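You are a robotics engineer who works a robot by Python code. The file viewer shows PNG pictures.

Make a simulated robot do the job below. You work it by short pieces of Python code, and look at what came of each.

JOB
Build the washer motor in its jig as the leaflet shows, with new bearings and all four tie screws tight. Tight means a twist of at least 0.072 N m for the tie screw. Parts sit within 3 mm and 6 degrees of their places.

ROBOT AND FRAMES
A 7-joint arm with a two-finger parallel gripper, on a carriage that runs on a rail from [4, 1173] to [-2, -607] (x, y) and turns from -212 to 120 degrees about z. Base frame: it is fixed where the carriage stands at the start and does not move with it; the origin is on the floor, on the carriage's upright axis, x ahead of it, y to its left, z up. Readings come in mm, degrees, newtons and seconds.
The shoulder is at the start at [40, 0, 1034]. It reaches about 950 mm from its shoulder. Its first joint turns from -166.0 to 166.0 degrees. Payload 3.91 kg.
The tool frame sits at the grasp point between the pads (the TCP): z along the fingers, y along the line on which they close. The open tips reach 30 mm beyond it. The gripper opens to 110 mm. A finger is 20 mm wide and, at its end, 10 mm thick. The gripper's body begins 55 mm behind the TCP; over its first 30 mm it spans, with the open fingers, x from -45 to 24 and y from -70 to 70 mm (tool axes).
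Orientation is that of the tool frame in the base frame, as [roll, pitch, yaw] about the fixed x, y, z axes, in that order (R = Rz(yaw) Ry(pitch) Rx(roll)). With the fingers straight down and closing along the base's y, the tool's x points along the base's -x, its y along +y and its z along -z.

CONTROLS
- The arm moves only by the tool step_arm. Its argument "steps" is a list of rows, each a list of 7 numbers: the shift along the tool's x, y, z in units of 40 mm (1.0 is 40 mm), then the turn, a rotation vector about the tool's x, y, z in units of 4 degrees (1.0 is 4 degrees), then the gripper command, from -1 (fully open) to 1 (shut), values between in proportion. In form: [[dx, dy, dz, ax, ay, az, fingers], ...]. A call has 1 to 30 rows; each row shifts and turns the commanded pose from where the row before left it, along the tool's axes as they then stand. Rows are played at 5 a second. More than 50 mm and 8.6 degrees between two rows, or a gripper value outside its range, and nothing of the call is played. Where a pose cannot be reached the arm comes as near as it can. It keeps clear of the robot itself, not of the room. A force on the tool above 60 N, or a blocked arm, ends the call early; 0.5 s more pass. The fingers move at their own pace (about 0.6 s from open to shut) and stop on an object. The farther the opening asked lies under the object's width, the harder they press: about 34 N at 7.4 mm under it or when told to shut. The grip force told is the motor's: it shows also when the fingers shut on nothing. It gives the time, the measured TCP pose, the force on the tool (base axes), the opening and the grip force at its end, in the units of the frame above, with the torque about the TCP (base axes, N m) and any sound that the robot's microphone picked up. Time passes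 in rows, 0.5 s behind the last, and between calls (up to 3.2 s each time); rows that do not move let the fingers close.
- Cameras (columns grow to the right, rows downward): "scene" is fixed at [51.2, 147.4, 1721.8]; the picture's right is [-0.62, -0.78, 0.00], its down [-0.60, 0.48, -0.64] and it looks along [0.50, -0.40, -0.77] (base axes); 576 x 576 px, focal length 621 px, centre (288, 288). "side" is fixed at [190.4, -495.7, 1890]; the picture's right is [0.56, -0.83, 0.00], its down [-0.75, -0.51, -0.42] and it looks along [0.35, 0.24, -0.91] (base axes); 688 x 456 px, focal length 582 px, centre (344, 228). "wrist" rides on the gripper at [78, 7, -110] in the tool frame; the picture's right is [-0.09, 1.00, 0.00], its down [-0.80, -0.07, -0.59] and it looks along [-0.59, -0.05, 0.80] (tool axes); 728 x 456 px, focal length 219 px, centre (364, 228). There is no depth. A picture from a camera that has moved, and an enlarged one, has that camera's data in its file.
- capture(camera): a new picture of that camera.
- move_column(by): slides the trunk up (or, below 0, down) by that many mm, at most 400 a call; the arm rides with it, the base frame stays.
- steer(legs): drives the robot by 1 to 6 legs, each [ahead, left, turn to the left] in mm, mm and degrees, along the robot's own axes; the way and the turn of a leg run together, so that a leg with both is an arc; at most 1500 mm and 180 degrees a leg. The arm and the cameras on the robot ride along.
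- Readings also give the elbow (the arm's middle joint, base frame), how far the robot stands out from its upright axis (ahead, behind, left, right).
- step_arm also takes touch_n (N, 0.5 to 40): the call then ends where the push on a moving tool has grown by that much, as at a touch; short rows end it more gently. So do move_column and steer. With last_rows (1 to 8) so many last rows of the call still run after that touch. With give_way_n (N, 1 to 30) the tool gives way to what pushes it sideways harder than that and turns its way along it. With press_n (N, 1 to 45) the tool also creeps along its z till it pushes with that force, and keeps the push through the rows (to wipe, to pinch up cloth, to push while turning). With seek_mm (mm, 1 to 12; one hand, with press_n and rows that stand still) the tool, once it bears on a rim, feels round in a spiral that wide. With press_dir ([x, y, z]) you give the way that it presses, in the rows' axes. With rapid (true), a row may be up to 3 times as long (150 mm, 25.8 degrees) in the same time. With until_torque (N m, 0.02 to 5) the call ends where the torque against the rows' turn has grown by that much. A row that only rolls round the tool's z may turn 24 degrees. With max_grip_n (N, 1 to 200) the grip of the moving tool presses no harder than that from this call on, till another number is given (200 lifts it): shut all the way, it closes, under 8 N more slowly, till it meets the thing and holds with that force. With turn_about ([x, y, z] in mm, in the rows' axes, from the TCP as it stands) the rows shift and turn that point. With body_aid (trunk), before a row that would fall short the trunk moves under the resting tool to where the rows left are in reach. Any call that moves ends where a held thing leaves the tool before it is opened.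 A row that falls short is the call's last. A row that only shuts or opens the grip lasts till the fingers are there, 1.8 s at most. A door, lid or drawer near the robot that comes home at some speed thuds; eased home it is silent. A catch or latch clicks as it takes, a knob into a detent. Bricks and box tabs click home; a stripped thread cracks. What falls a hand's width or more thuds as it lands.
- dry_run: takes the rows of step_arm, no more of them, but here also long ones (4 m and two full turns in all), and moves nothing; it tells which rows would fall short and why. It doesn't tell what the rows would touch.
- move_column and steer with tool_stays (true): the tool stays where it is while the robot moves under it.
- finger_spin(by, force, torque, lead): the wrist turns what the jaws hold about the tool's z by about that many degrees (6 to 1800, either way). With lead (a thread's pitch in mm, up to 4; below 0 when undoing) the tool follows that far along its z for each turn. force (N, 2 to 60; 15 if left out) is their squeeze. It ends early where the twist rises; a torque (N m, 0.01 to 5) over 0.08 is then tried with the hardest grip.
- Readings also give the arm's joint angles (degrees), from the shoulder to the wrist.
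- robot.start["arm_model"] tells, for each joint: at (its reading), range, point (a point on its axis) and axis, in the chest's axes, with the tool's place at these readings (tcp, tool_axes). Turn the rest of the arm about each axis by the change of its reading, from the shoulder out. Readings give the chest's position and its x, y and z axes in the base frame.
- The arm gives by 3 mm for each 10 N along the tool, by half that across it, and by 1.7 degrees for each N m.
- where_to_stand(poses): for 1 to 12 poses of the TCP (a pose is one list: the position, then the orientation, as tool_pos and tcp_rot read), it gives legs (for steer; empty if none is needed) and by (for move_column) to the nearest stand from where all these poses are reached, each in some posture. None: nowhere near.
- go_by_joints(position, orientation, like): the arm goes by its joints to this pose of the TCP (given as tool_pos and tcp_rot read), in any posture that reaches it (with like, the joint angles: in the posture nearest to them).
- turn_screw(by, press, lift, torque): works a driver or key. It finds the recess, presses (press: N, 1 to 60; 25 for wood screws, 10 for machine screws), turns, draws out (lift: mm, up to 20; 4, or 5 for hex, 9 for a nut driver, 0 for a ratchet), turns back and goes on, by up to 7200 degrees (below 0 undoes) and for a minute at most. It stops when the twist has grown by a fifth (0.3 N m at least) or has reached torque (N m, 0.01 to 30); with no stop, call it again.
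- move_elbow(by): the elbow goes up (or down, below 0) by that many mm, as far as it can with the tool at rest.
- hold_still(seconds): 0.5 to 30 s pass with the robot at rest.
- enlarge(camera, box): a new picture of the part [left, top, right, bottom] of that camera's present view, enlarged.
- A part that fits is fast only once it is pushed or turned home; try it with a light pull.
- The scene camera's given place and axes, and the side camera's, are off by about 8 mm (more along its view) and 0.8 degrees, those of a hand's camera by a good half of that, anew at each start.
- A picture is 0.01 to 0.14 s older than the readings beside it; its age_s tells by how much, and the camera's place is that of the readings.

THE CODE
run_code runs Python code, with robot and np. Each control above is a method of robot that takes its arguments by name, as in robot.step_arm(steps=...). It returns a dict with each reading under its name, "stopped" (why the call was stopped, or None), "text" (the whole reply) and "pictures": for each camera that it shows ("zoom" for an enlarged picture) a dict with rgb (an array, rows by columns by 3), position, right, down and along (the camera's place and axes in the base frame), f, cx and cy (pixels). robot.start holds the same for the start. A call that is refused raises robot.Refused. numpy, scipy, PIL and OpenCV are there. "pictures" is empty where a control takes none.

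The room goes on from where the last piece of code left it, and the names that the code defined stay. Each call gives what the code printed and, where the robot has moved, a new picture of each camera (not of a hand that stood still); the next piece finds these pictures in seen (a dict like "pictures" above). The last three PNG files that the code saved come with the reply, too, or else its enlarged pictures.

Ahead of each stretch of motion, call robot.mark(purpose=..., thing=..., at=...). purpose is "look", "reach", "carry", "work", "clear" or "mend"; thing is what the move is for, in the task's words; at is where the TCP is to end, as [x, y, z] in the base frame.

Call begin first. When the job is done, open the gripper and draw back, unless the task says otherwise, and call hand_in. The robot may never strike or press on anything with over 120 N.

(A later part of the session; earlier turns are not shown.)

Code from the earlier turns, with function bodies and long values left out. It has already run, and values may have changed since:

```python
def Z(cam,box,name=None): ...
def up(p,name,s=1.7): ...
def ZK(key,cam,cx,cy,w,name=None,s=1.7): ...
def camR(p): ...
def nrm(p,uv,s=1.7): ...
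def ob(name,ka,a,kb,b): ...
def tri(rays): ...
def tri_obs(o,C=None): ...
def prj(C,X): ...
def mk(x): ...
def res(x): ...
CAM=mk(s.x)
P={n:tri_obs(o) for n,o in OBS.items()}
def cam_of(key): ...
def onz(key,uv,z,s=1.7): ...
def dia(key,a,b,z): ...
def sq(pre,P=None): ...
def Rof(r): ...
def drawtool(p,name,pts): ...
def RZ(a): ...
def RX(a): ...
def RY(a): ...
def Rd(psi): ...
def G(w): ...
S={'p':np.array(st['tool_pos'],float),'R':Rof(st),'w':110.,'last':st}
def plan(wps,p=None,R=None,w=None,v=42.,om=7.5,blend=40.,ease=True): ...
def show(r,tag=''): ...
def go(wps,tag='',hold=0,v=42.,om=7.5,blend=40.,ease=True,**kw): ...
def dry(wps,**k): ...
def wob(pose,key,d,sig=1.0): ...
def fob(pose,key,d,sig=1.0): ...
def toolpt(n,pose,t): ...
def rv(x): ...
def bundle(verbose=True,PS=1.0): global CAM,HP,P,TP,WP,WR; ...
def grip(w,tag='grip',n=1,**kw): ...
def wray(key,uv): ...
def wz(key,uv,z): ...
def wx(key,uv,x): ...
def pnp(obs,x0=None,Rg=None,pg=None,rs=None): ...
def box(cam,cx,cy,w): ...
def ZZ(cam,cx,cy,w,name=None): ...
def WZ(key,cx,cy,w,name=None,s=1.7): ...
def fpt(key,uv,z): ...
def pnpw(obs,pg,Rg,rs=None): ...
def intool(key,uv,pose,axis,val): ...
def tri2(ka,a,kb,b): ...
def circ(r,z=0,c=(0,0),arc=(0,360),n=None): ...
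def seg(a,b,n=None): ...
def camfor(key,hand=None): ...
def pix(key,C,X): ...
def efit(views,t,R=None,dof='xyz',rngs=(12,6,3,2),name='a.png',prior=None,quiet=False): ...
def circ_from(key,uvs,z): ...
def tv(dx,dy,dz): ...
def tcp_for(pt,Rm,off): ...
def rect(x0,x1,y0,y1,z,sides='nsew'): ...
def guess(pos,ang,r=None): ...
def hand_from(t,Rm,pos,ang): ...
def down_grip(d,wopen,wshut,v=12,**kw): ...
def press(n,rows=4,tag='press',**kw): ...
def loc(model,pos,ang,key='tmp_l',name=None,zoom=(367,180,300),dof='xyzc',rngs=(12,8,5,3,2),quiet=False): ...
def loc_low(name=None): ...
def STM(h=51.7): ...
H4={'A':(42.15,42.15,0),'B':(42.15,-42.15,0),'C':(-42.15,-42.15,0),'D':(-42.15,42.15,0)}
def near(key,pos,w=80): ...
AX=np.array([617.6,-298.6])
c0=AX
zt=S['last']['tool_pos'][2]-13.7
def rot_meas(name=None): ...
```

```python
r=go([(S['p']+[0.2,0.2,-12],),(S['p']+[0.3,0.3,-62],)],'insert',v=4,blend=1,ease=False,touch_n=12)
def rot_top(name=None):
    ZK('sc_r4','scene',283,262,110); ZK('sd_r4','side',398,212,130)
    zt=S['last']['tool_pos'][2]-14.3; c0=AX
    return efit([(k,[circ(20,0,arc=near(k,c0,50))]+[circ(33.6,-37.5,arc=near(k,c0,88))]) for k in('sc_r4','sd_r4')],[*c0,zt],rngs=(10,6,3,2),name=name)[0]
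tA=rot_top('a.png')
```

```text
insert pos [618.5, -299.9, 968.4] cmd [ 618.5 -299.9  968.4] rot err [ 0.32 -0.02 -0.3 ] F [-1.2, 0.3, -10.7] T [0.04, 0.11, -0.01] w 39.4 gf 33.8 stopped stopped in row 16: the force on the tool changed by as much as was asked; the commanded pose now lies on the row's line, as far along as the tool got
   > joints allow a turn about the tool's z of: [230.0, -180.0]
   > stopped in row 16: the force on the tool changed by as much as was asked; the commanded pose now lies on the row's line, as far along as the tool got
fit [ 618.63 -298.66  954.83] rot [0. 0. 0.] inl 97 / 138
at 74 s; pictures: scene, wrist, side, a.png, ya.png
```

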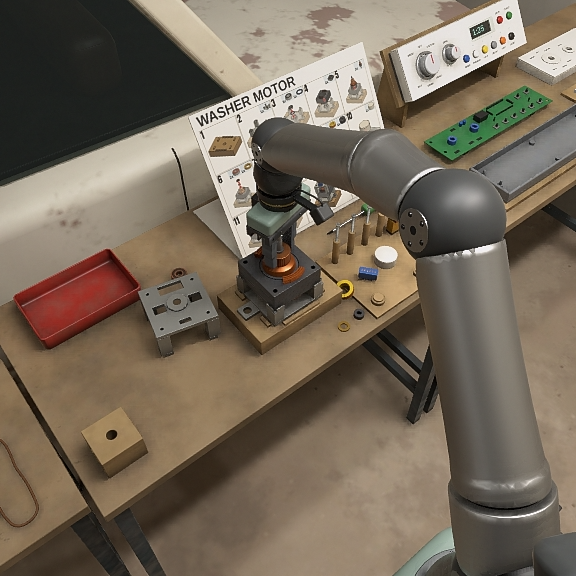

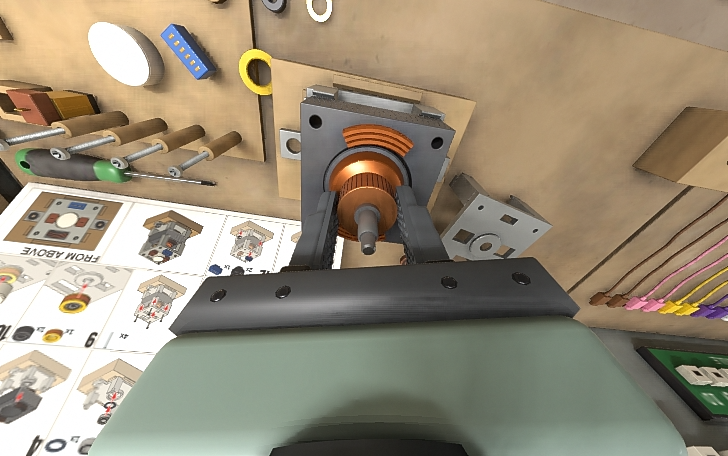

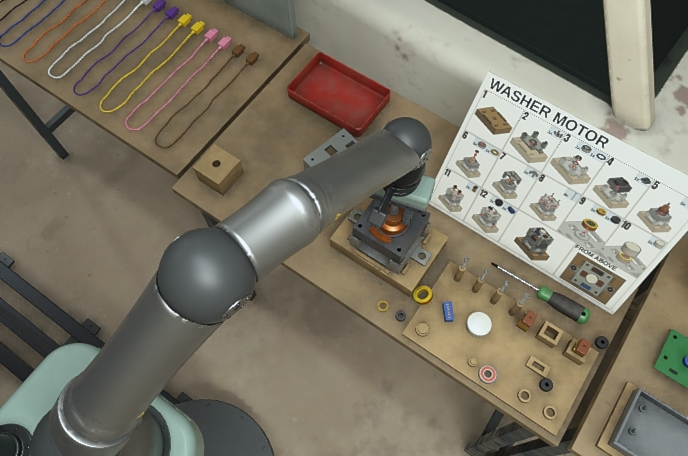

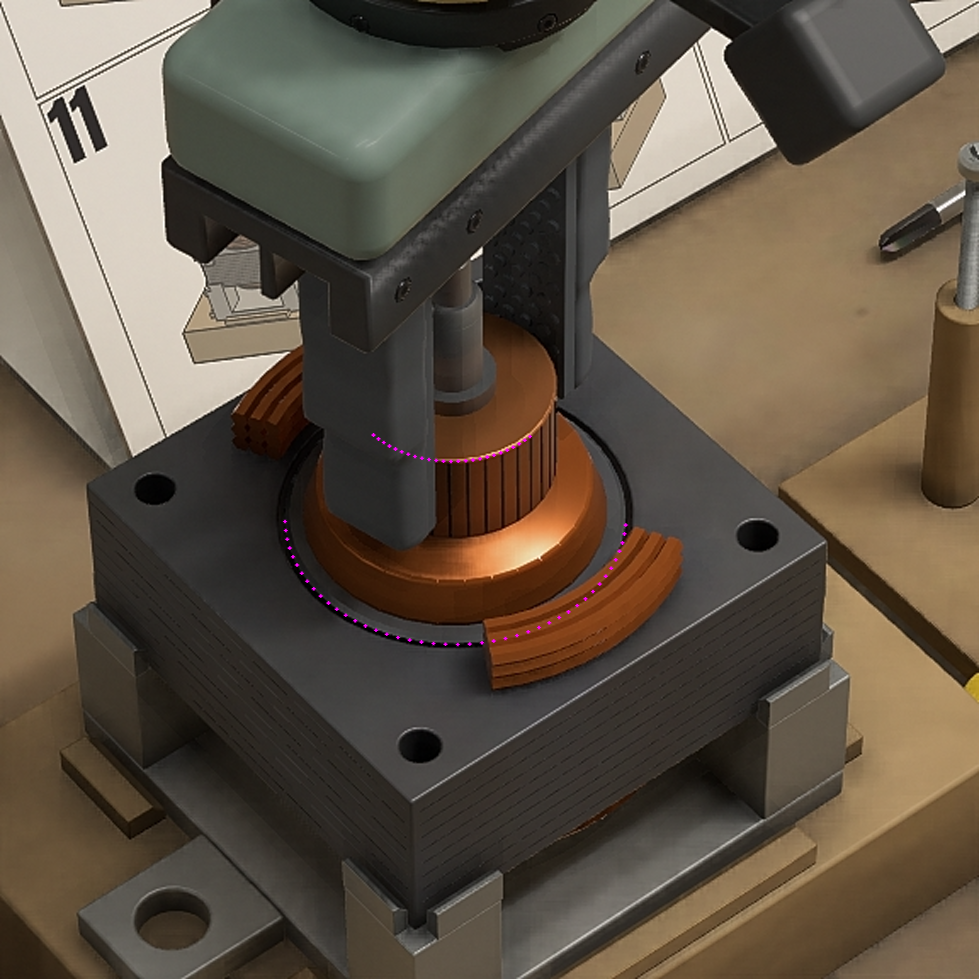

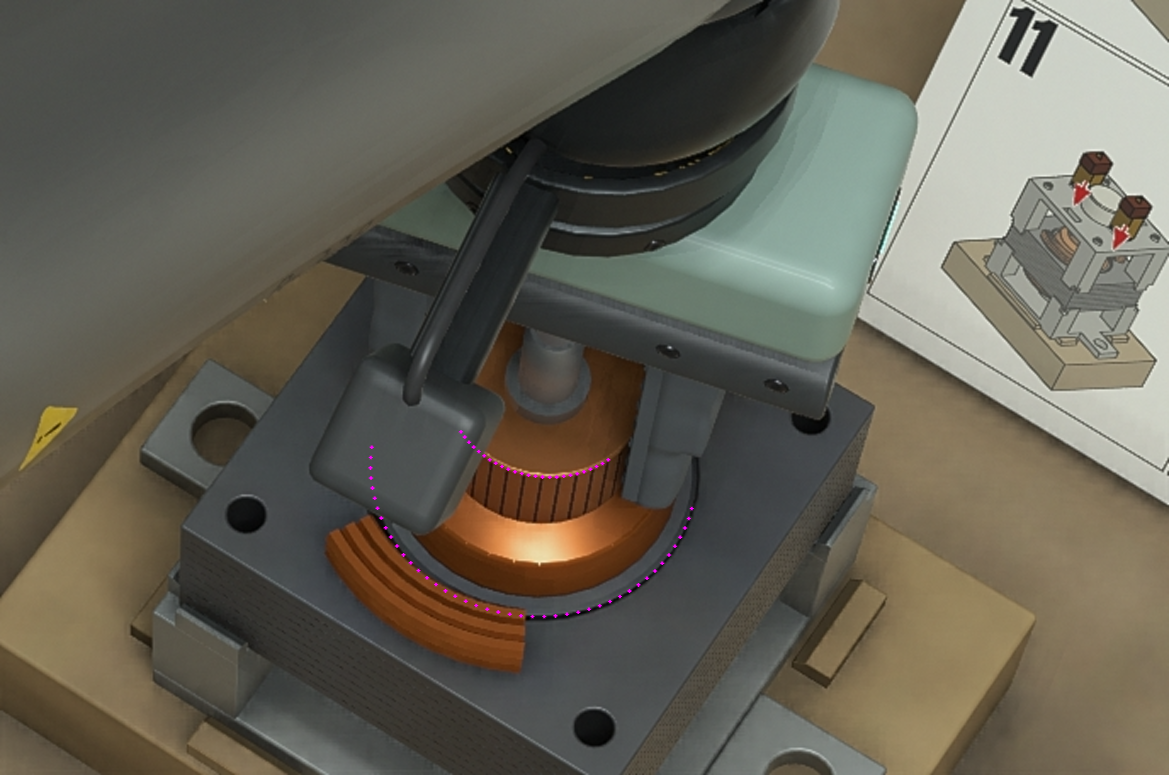

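```python
robot.mark(purpose='work',thing='rotor',at=[618,-298.6,968.5])
p0=S['p'].copy()
r=go([(p0+[-0.5,0.2,-14],)],'press',v=5,ease=False,hold=1)
tA=rot_top()
r=go([(p0+[-0.5,0.2,-5],)],'ease',v=9,ease=False,hold=1)
robot.mark(purpose='clear',thing='rotor',at=[618,-298.6,1035])
r=grip(52,'open')
tA=rot_top()
```

```text
press pos [618.1, -299.4, 968.3] cmd [ 618.  -299.7  954.4] rot err [ 0.06 -0.61 -0.4 ] F [-1.0, -1.3, 17.0] T [0.06, 0.14, -0.04] w 39.4 gf 34.5 stopped None
   > joints allow a turn about the tool's z of: [230.0, -180.0]
fit [ 618.74 -298.48  954.65] rot [0. 0. 0.] inl 96 / 138
ease pos [618.6, -299.6, 968.4] cmd [ 618.  -299.7  963.4] rot err [ 0.3  -0.34 -0.3 ] F [-0.9, -0.1, 1.4] T [0.03, 0.05, -0.01] w 39.4 gf 34.3 stopped None
   > joints allow a turn about the tool's z of: [230.0, -180.0]
open pos [619.1, -298.7, 966.6] cmd [ 618.  -299.7  963.4] rot err [ 0.27 -0.24 -0.3 ] F [0.5, 0.1, 0.3] T [0.0, -0.03, -0.01] w 52.0 gf 0.1 stopped None
   > mean force: [-0.18, 0.05, -1.67]
   > joints allow a turn about the tool's z of: [230.0, -180.0]
fit [ 618.25 -298.66  954.64] rot [0. 0. 0.] inl 92 / 138
at 78 s; pictures: scene, wrist, side, 206_zoom.png, 209_zoom.png, 210_zoom.png
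```

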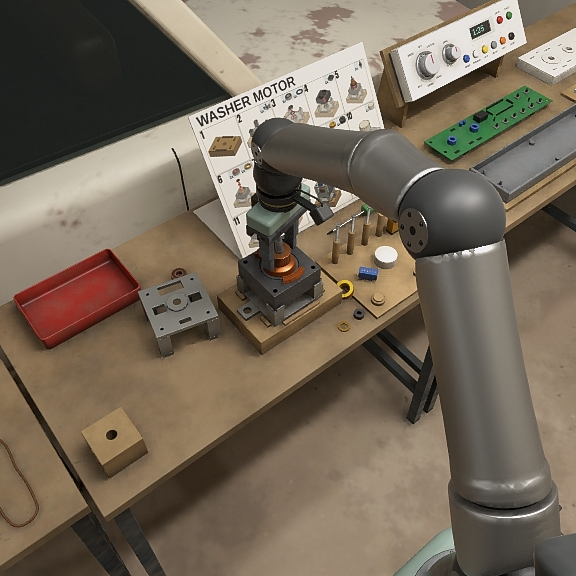

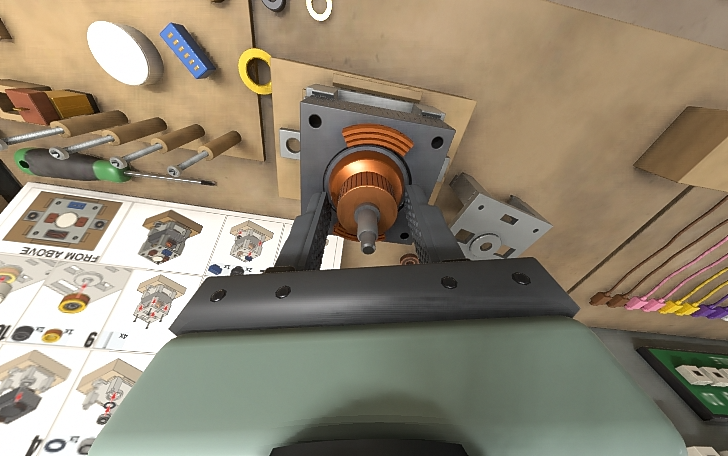

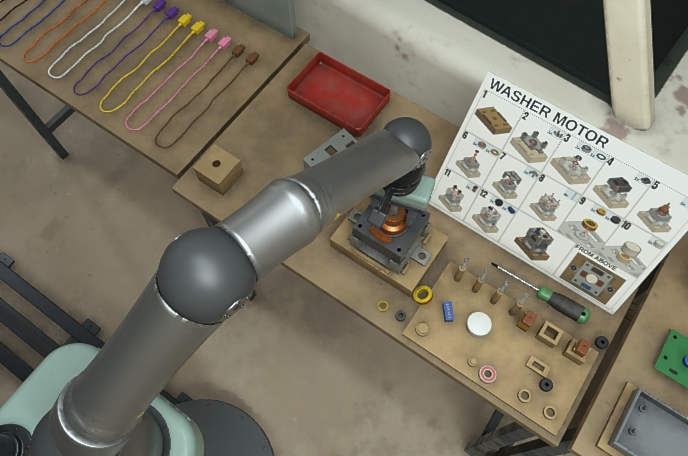

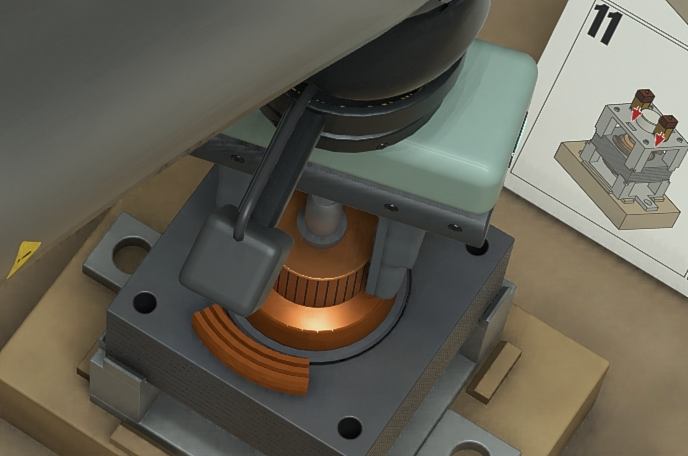

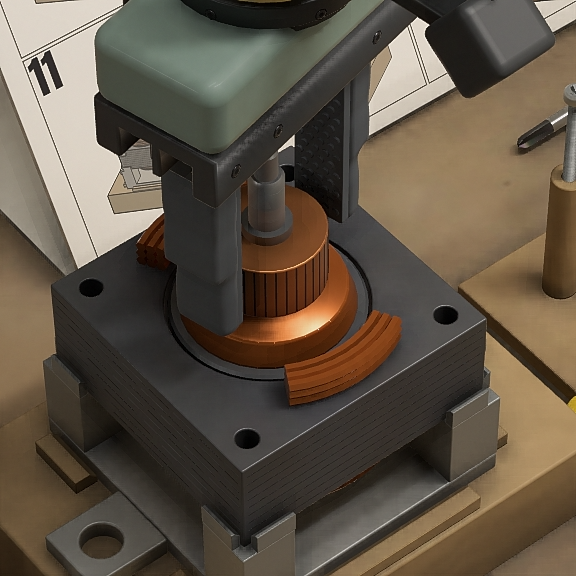

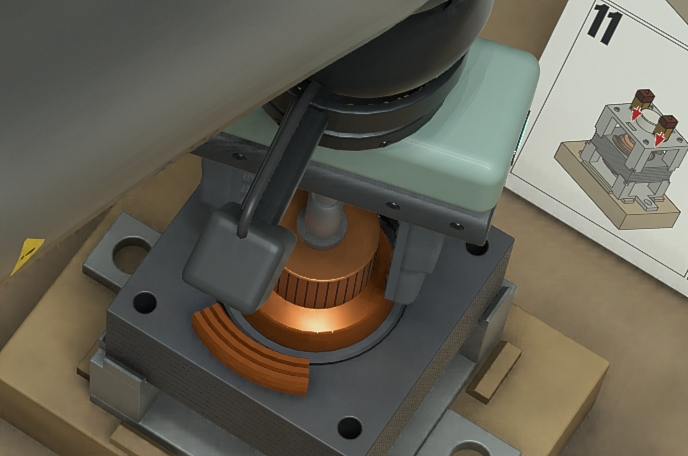

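```python
S['p']=np.array([618.3,-299.3,964.5]); S['R']=Rof(S['last'])
robot.mark(purpose='reach',thing='brass washer',at=[505.4,-359.5,831.3])
r=go([([618.3,-299.3,1048],),([505,-359.5,1040],Rd(18),31),([505.4,-359.5,843],)],'to brass',blend=28,hold=1)
WZ('b1_a',367,195,130)
BR=[circ(11.05,0,arc=(70,290)),circ(6.7,0,arc=(-60,60))]
t0,Rg=guess(P['brass'],0)
tb,_=efit([('b1_a',BR)],t0,None,'xy',rngs=(24,12,6,3,2))
```

```text
to brass pos [505.7, -358.6, 840.5] cmd [ 505.4 -359.5  843. ] rot err [-0.29 -0.09  0.3 ] F [0.1, -0.8, 0.4] T [-0.01, 0.02, 0.01] w 30.9 gf 0.1 stopped None
   > joints allow a turn about the tool's z of: [260.0, -180.0]
fit [ 0.99 -1.01 35.91] rot [0. 0. 0.] inl 68 / 71
at 81 s; pictures: scene, wrist, side, a.png
```

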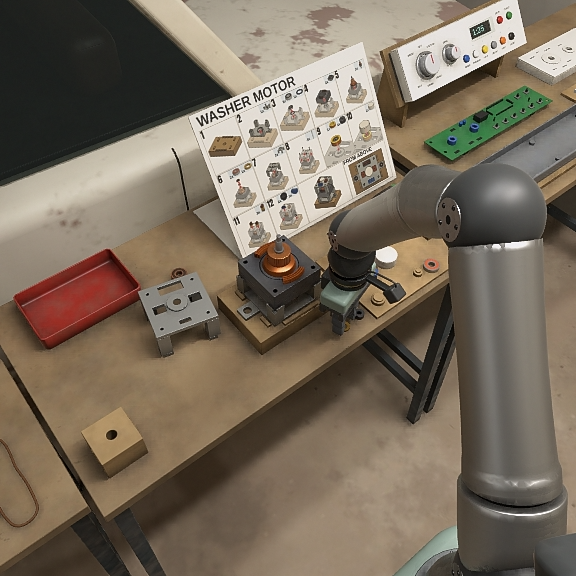

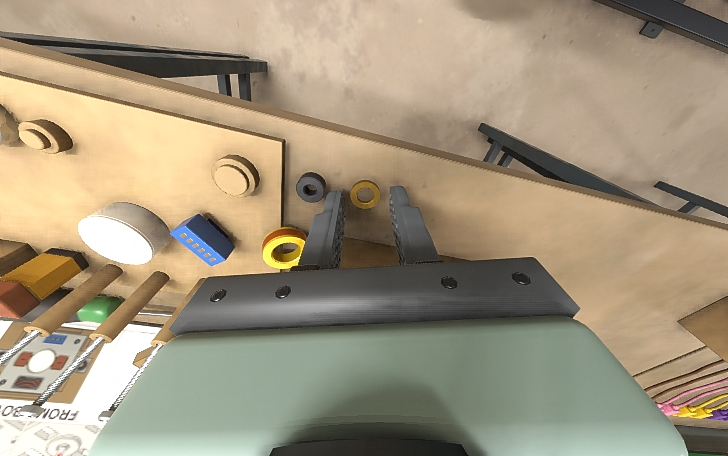

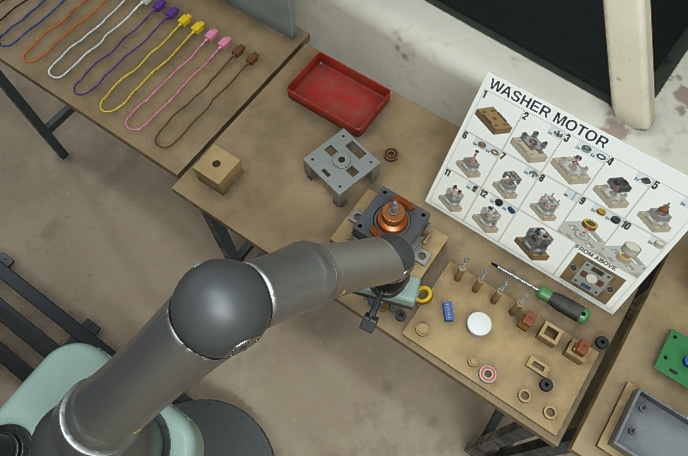

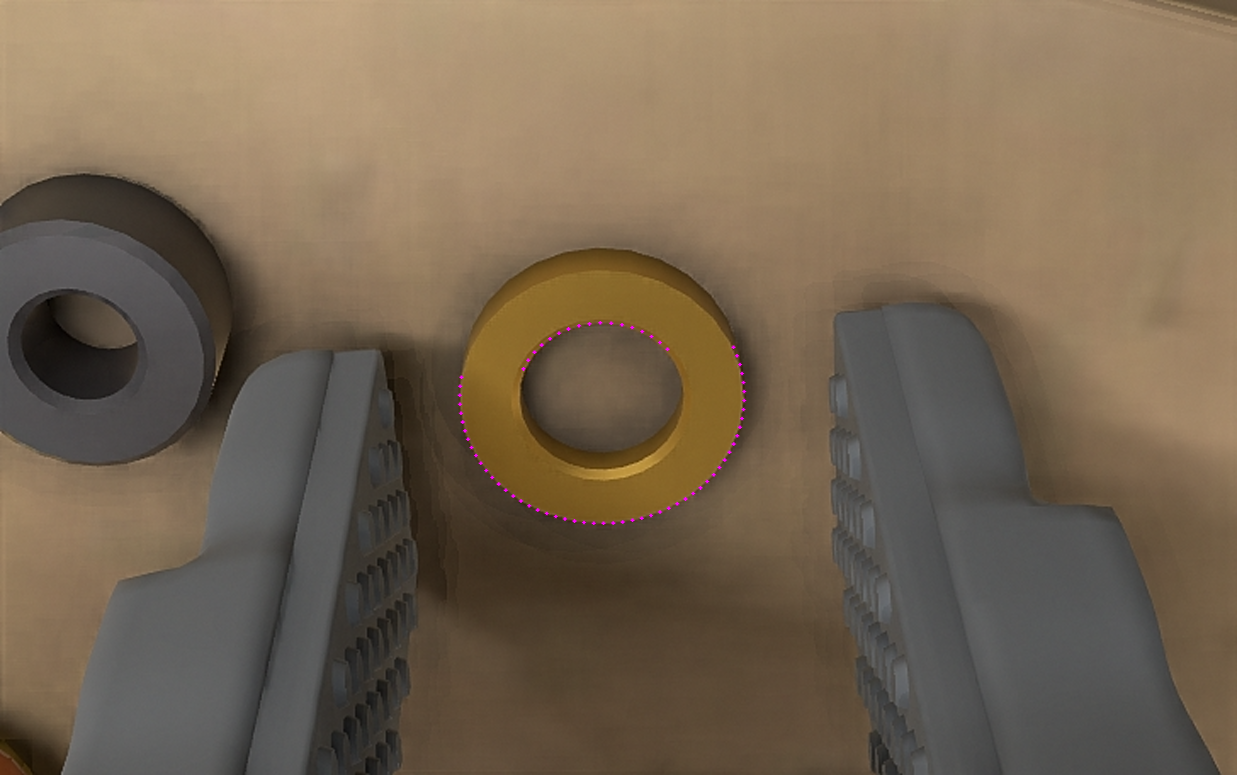

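```python
rows,(p_,R_,w_)=plan([(tv(0.7,-0.9,5),None,30),(tv(0.7,-0.9,12),None,30)],v=3,blend=2,ease=False)
r=robot.step_arm(steps=rows,touch_n=3); S.update(p=np.array(r['tool_pos'],float),w=30.); show(r,'touch')
r=grip(12)
WZ('b2_a',367,205,130)
tb,Rb=efit([('b2_a',BR)],[0,0,26.3],None,'xyz',rngs=(24,12,6,3,2))
ZK('sc_r5','scene',283,262,96); ZK('sd_r5','side',395,208,100)
tt=tri2
```

```text
touch pos [504.6, -359.5, 830.5] cmd [ 504.6 -359.5  830.5] rot err [-0.29 -0.09  0.2 ] F [0.8, -0.1, 0.0] T [0.03, 0.02, 0.02] w 30.4 gf 0.0 stopped stopped in row 5: the force on the tool changed by as much as was asked; the commanded pose now lies on the row's line, as far along as the tool got
   > joints allow a turn about the tool's z of: [260.0, -180.0]
   > stopped in row 5: the force on the tool changed by as much as was asked; the commanded pose now lies on the row's line, as far along as the tool got
grip pos [504.5, -359.5, 830.5] cmd [ 504.6 -359.5  830.5] rot err [-0.29 -0.09  0.2 ] F [0.0, -0.1, -0.9] T [0.03, -0.02, -0.01] w 20.6 gf 27.7 stopped None
   > mean force: [0.15, 0.07, 0.11]
   > joints allow a turn about the tool's z of: [260.0, -180.0]
fit [-2.05  0.05 25.73] rot [0. 0. 0.] inl 60 / 71
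at 83 s; pictures: scene, wrist, side, a.png
```

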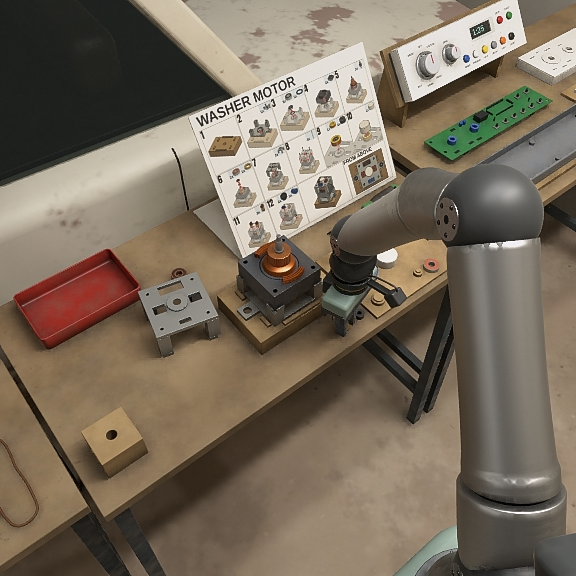

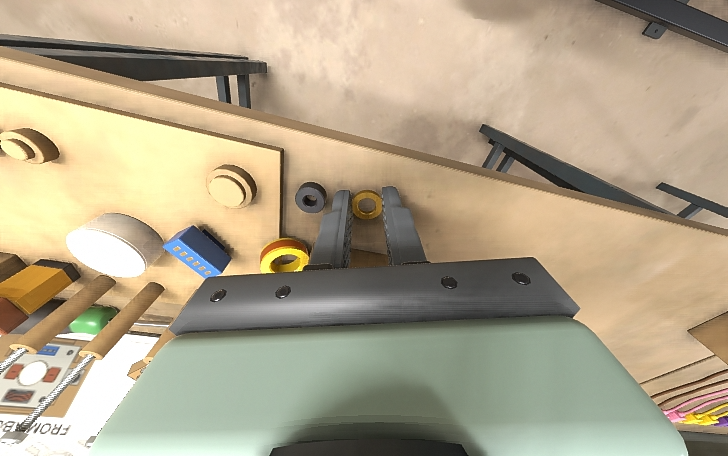

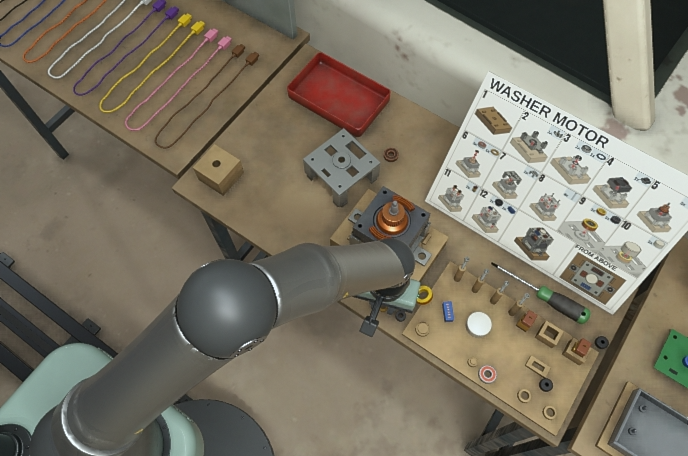

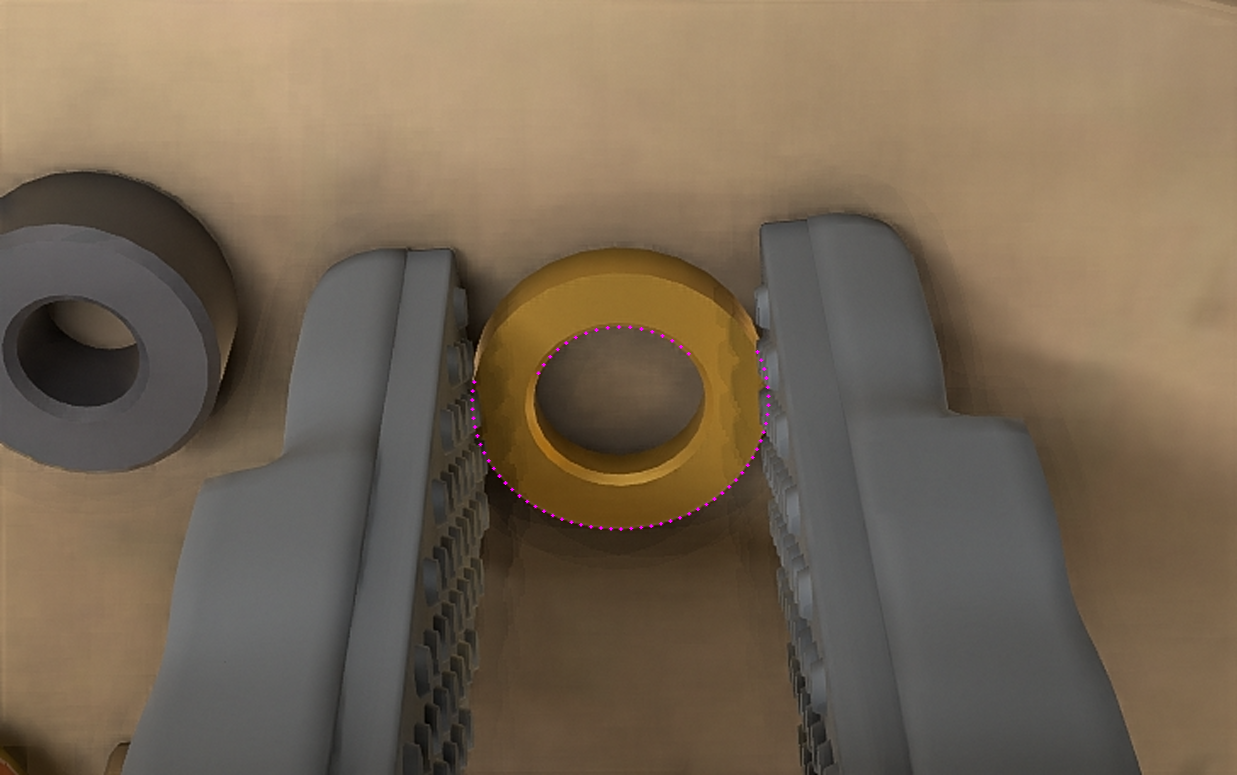

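```python
def tipfit(z=990.3,name=None,c0=None):
    c0=AX if c0 is None else c0
    ZK('sc_r5','scene',281,245,96); ZK('sd_r5','side',397,205,116)
    return efit([(k,[circ(2.9,0),circ(20,-35.7,arc=near(k,c0,70)),circ(8.5,-35.7,arc=near(k,c0,70))]) for k in('sc_r5','sd_r5')],[*c0,z],rngs=(6,3,2),name=name)[0]
TIP=tipfit(name='c.png',c0=[618.2,-298.6])
S['p']=P['brass']-S['R']@tb; S['p'][2]=830.8
robot.mark(purpose='carry',thing='brass washer',at=[616.3,-299.3,989])
q=tcp_for(TIP+[0,0,3.7+6],S['R'],tb)
r=go([([S['p'][0],S['p'][1],1050],),([q[0],q[1],1050],),(q,)],'to shaft',blend=25,hold=1)
WZ('b3_a',367,190,160,'a.png')
```

```text
fit [ 618.57 -298.72  989.99] rot [0. 0. 0.] inl 140 / 168
to shaft pos [617.4, -299.1, 1024.0] cmd [ 616.63 -299.4  1025.42] rot err [-0.25  0.13  0.2 ] F [-0.1, -0.1, -1.1] T [0.0, -0.01, 0.0] w 20.6 gf 28.5 stopped None
   > joints allow a turn about the tool's z of: [230.0, -170.0]
at 85 s; pictures: scene, wrist, side, c.png, yc.png, a.png
```

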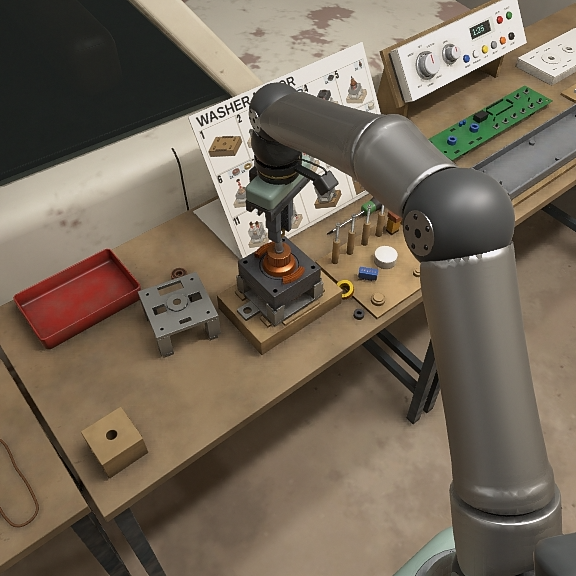

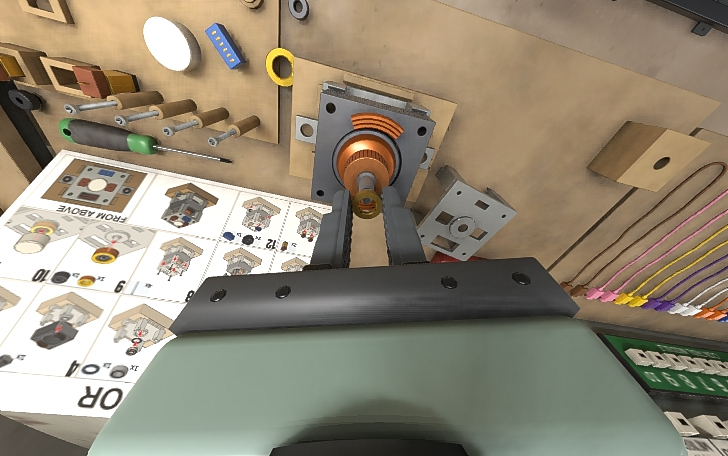

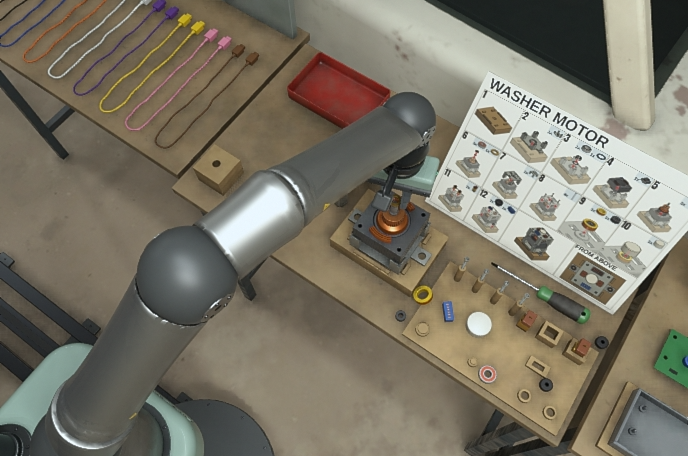

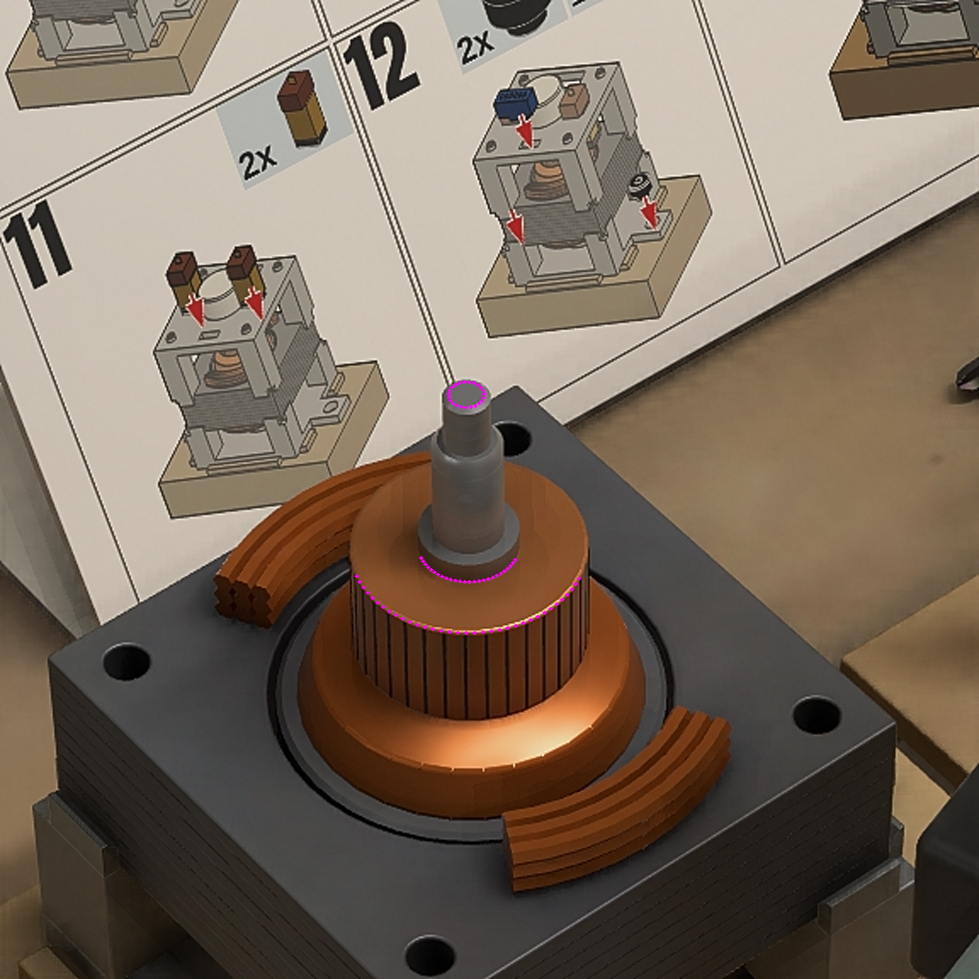

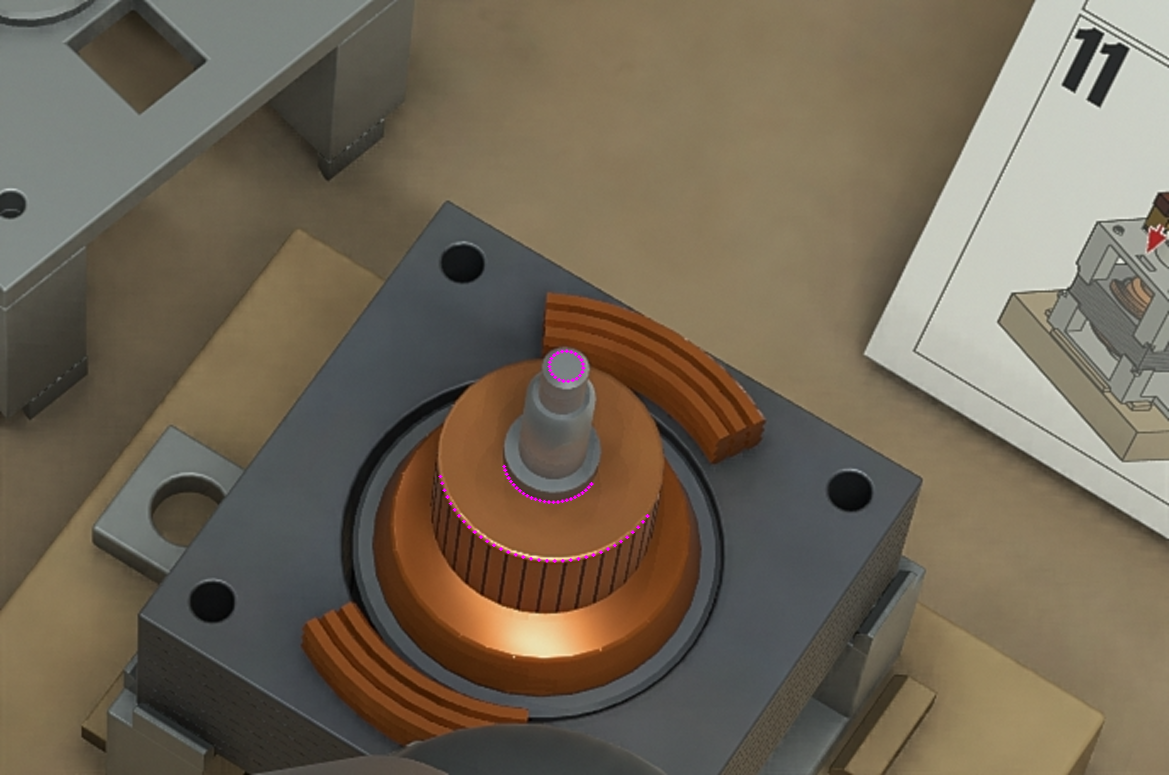

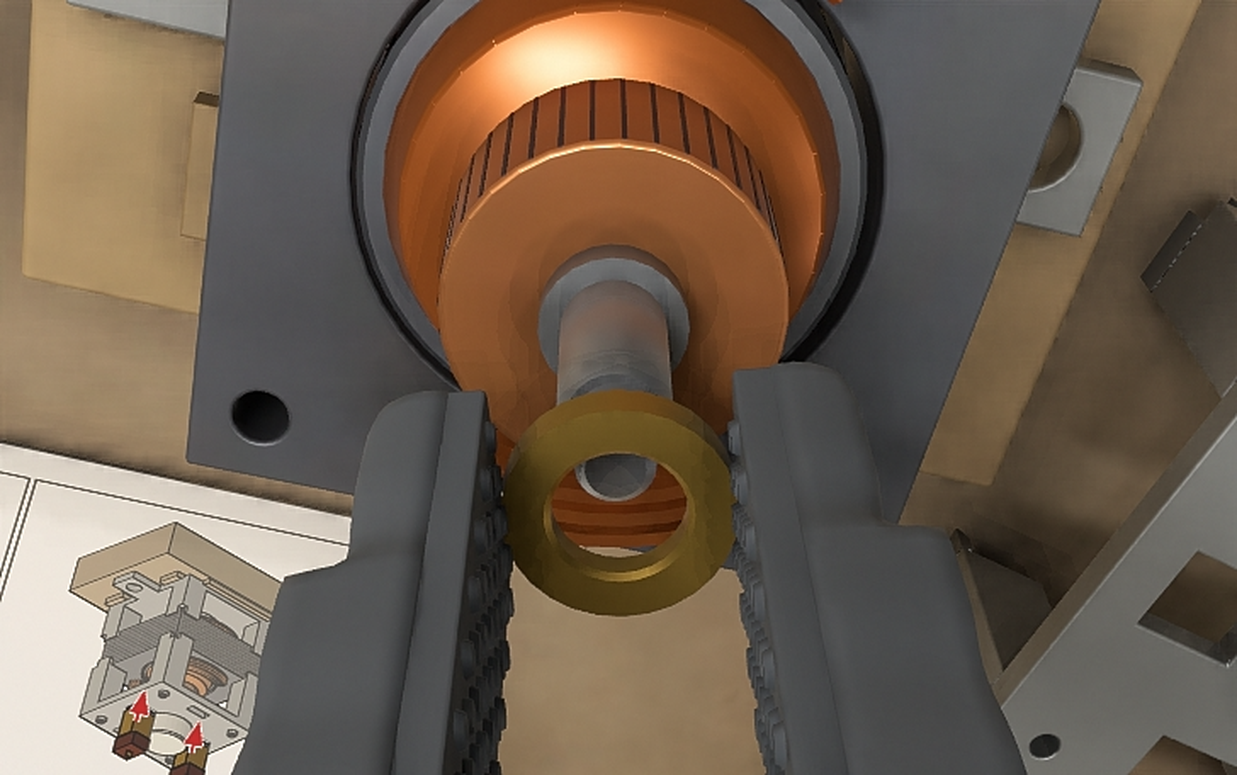

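```python
SC=np.array([618.05,-298.15,918.54]); SA=0.42
STV=[circ(4.2,0,H4[k][:2]) for k in 'BCD']+[seg((-45,51.8,0),(25,51.8,0)),seg((-45,-51.8,0),(45,-51.8,0))]
def loc_st(name=None): return loc(STV,SC,SA,zoom=(367,160,240),name=name,rngs=(12,8,4,2))
hp,hr=loc_st('a.png')
tb,Rb=efit([('b3_a',BR)],tb,None,'xyz',rngs=(6,3,2),name=None)
print('washer',hp+hr@tb,'tip',TIP)
tc,_=efit([('b3_a',[circ(20,-35.7,arc=(80,280)),circ(8.5,-35.7,arc=(100,260)),circ(4.2,-1,arc=(-80,80))])],hr.T@(TIP-hp),hr.T@RZ(18),'xy',rngs=(8,4,2),name='b.png'); print(hr.T@(TIP-hp))
```

```text
fit [ -1.73   0.79 105.79] rot [-0.    0.   -0.02] inl 140 / 159
hand [ 616.64 -298.82 1024.34] read [617.4, -299.1, 1024.0]
fit [-2.32  0.05 26.17] rot [0. 0. 0.] inl 64 / 71
washer [ 618.83 -298.2   998.16] tip [ 618.57 -298.72  989.99]
fit [-2.56 -0.27 34.35] rot [0. 0. 0.] inl 47 / 96
[-1.92 -0.31 34.35]
at 85 s; pictures: a.png, b.png
```

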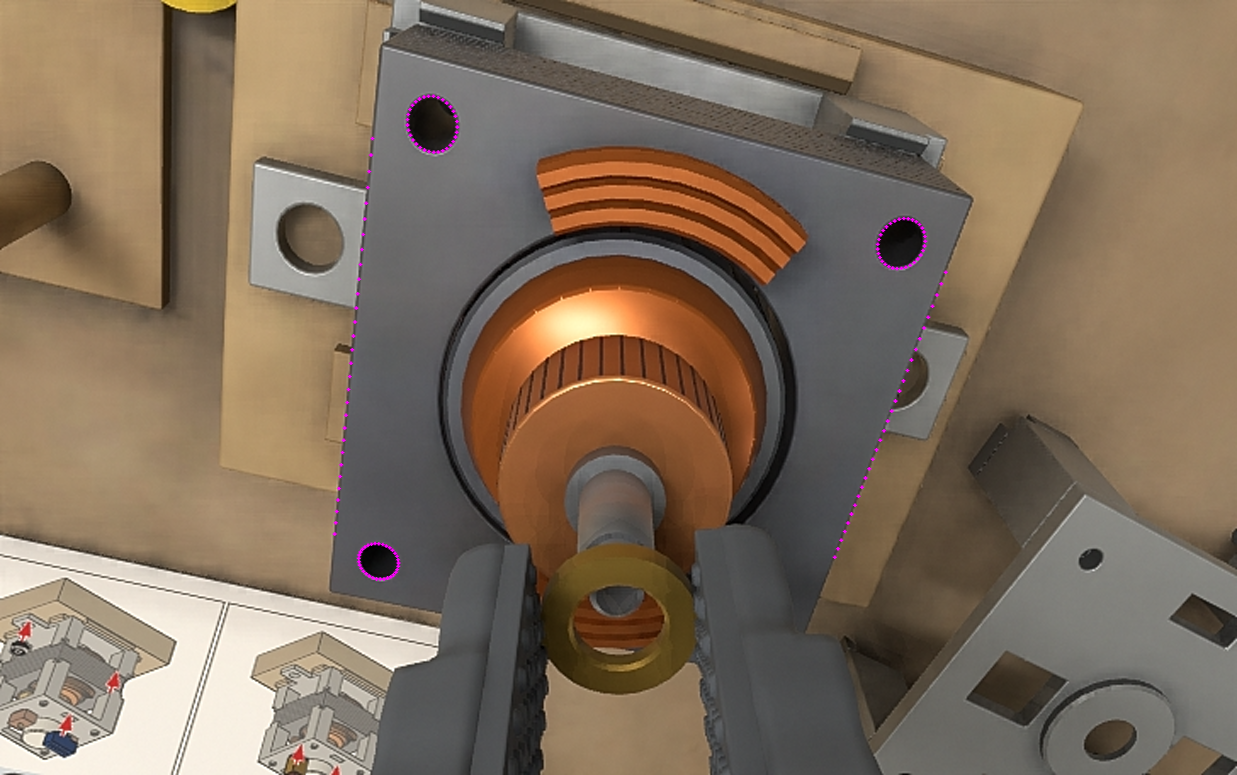

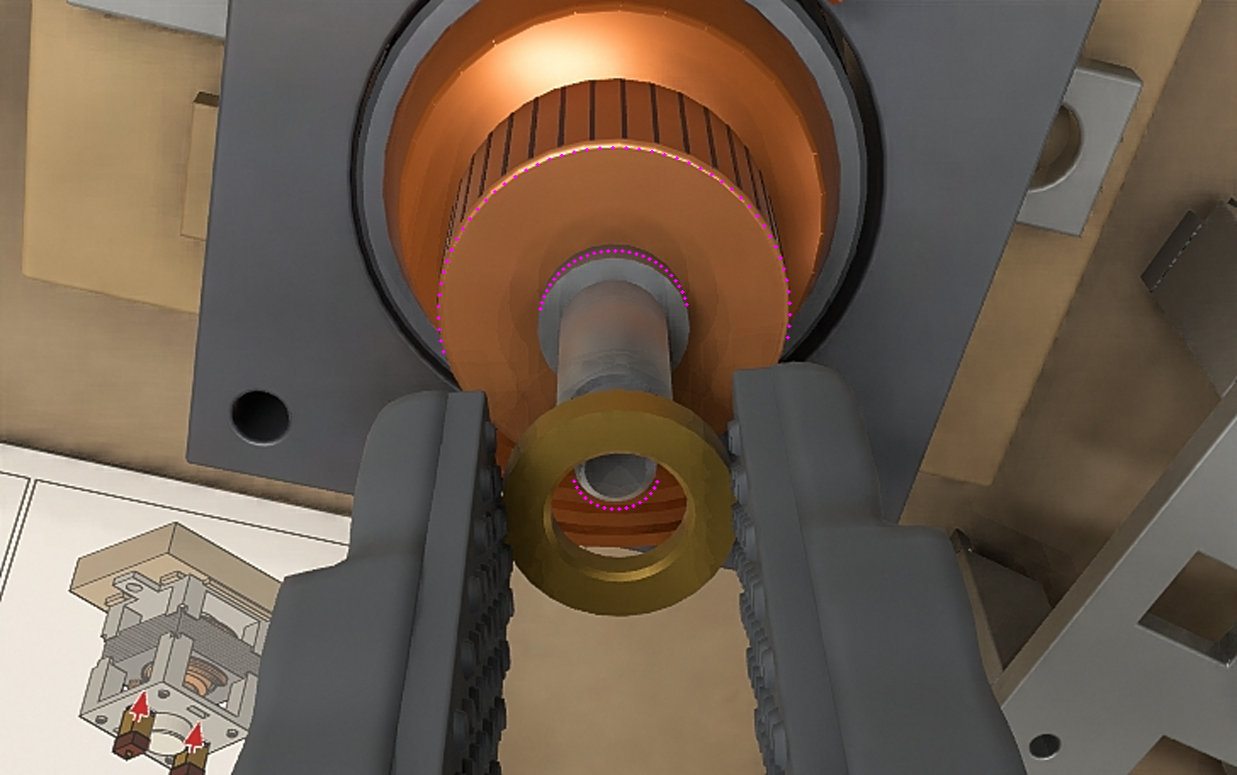

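```python
S['p']=hp.copy()
r=go([(hp+[-0.25,-0.45,-8],),(hp+[-0.25,-0.45,-40],)],'thread',v=4,blend=1,ease=False,touch_n=4)
hp,hr=loc_st()
WZ('b4_a',367,200,160)
tb,Rb=efit([('b4_a',BR[:1])],tb,None,'xyz',rngs=(6,3,2),name='a.png')
print('washer',hp+hr@tb)
```

```text
thread pos [618.1, -299.4, 986.5] cmd [ 618.1 -299.4  986.5] rot err [-0.25  0.13  0.2 ] F [-0.2, 0.1, 0.6] T [0.01, 0.01, 0.01] w 20.6 gf 28.7 stopped stopped in row 11: the force on the tool changed by as much as was asked; the commanded pose now lies on the row's line, as far along as the tool got
   > joints allow a turn about the tool's z of: [240.0, -170.0]
   > stopped in row 11: the force on the tool changed by as much as was asked; the commanded pose now lies on the row's line, as far along as the tool got
fit [-0.71  0.94 68.2 ] rot [-0.    0.   -0.04] inl 128 / 159
hand [ 617.66 -298.86  986.75] read [618.1, -299.4, 986.5]
fit [-1.83  0.03 25.37] rot [0. 0. 0.] inl 24 / 54
washer [ 619.39 -298.41  961.38]
at 88 s; pictures: scene, wrist, side, a.png
```

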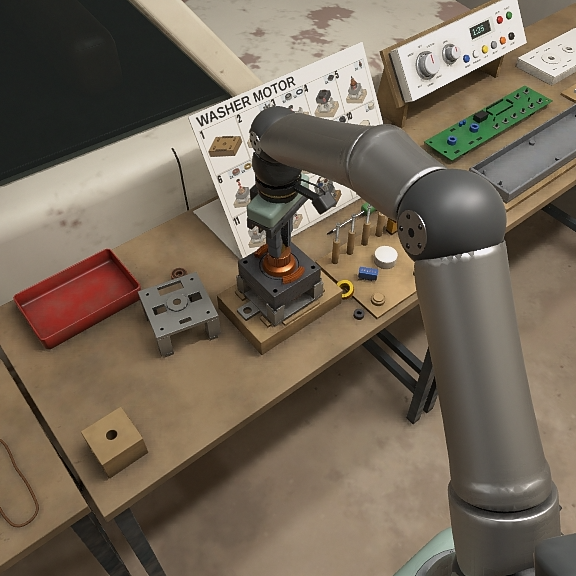

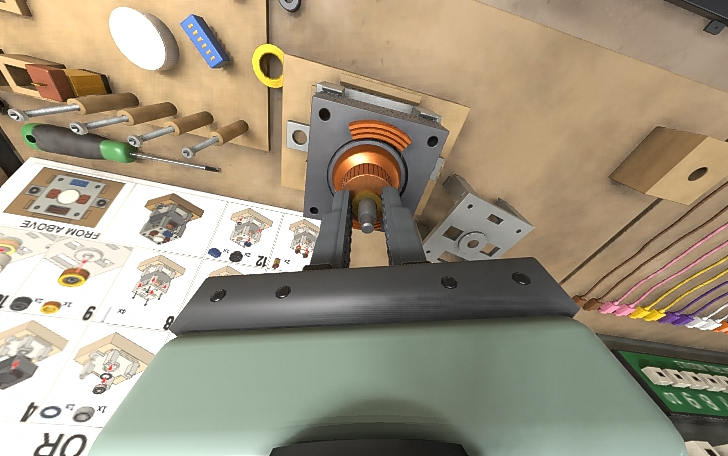

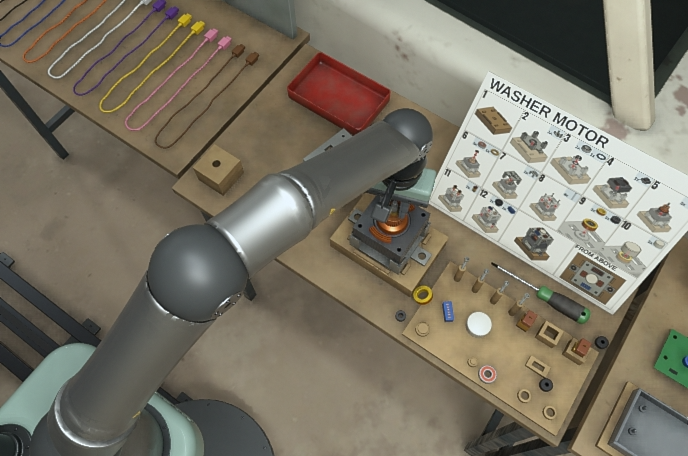

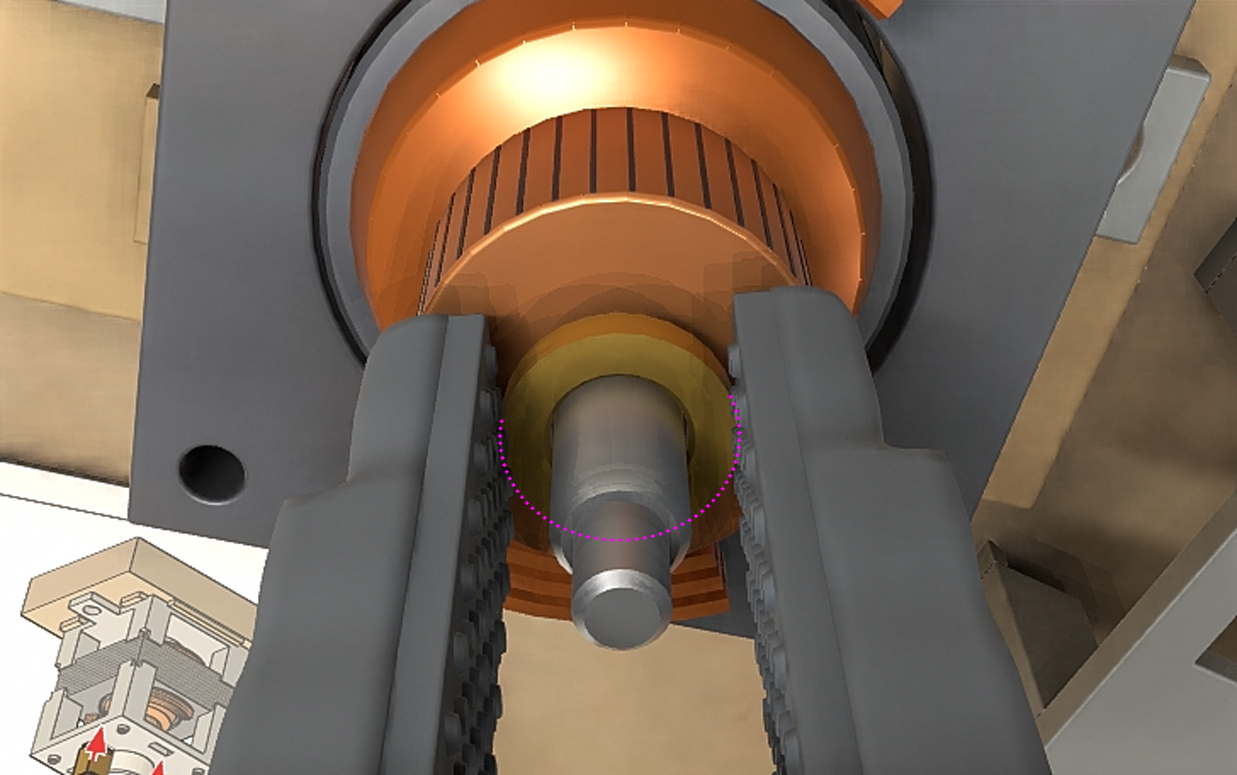

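```python
S['p']=hp.copy()
robot.mark(purpose='clear',thing='brass washer',at=[617.7,-299,1048])
r=grip(32,'open')
robot.mark(purpose='reach',thing='new bearing (orange seal)',at=[502.4,-587.1,839])
r=go([([617.7,-298.9,1050],),([540,-470,1000],Rd(35),41),([502.4,-587.1,900],Rd(42)),([502.4,-587.1,856],)],'to brg',blend=30,hold=1)
WZ('o1_a',367,195,130,'a.png')
```

```text
open pos [618.1, -299.4, 986.5] cmd [ 617.66 -298.86  986.75] rot err [-0.25  0.13  0.2 ] F [0.0, -0.1, 0.2] T [0.05, 0.0, 0.04] w 31.6 gf 0.1 stopped None
   > mean force: [0.18, 0.11, -0.16]
   > joints allow a turn about the tool's z of: [240.0, -170.0]
to brg pos [504.0, -588.2, 860.4] cmd [ 502.4 -587.1  856. ] rot err [-0.22 -0.06  0.1 ] F [-0.1, 0.5, -0.7] T [-0.02, 0.01, -0.02] w 40.3 gf 0.0 stopped None
   > joints allow a turn about the tool's z of: [290.0, -110.0]
at 92 s; pictures: scene, wrist, side, a.png
```

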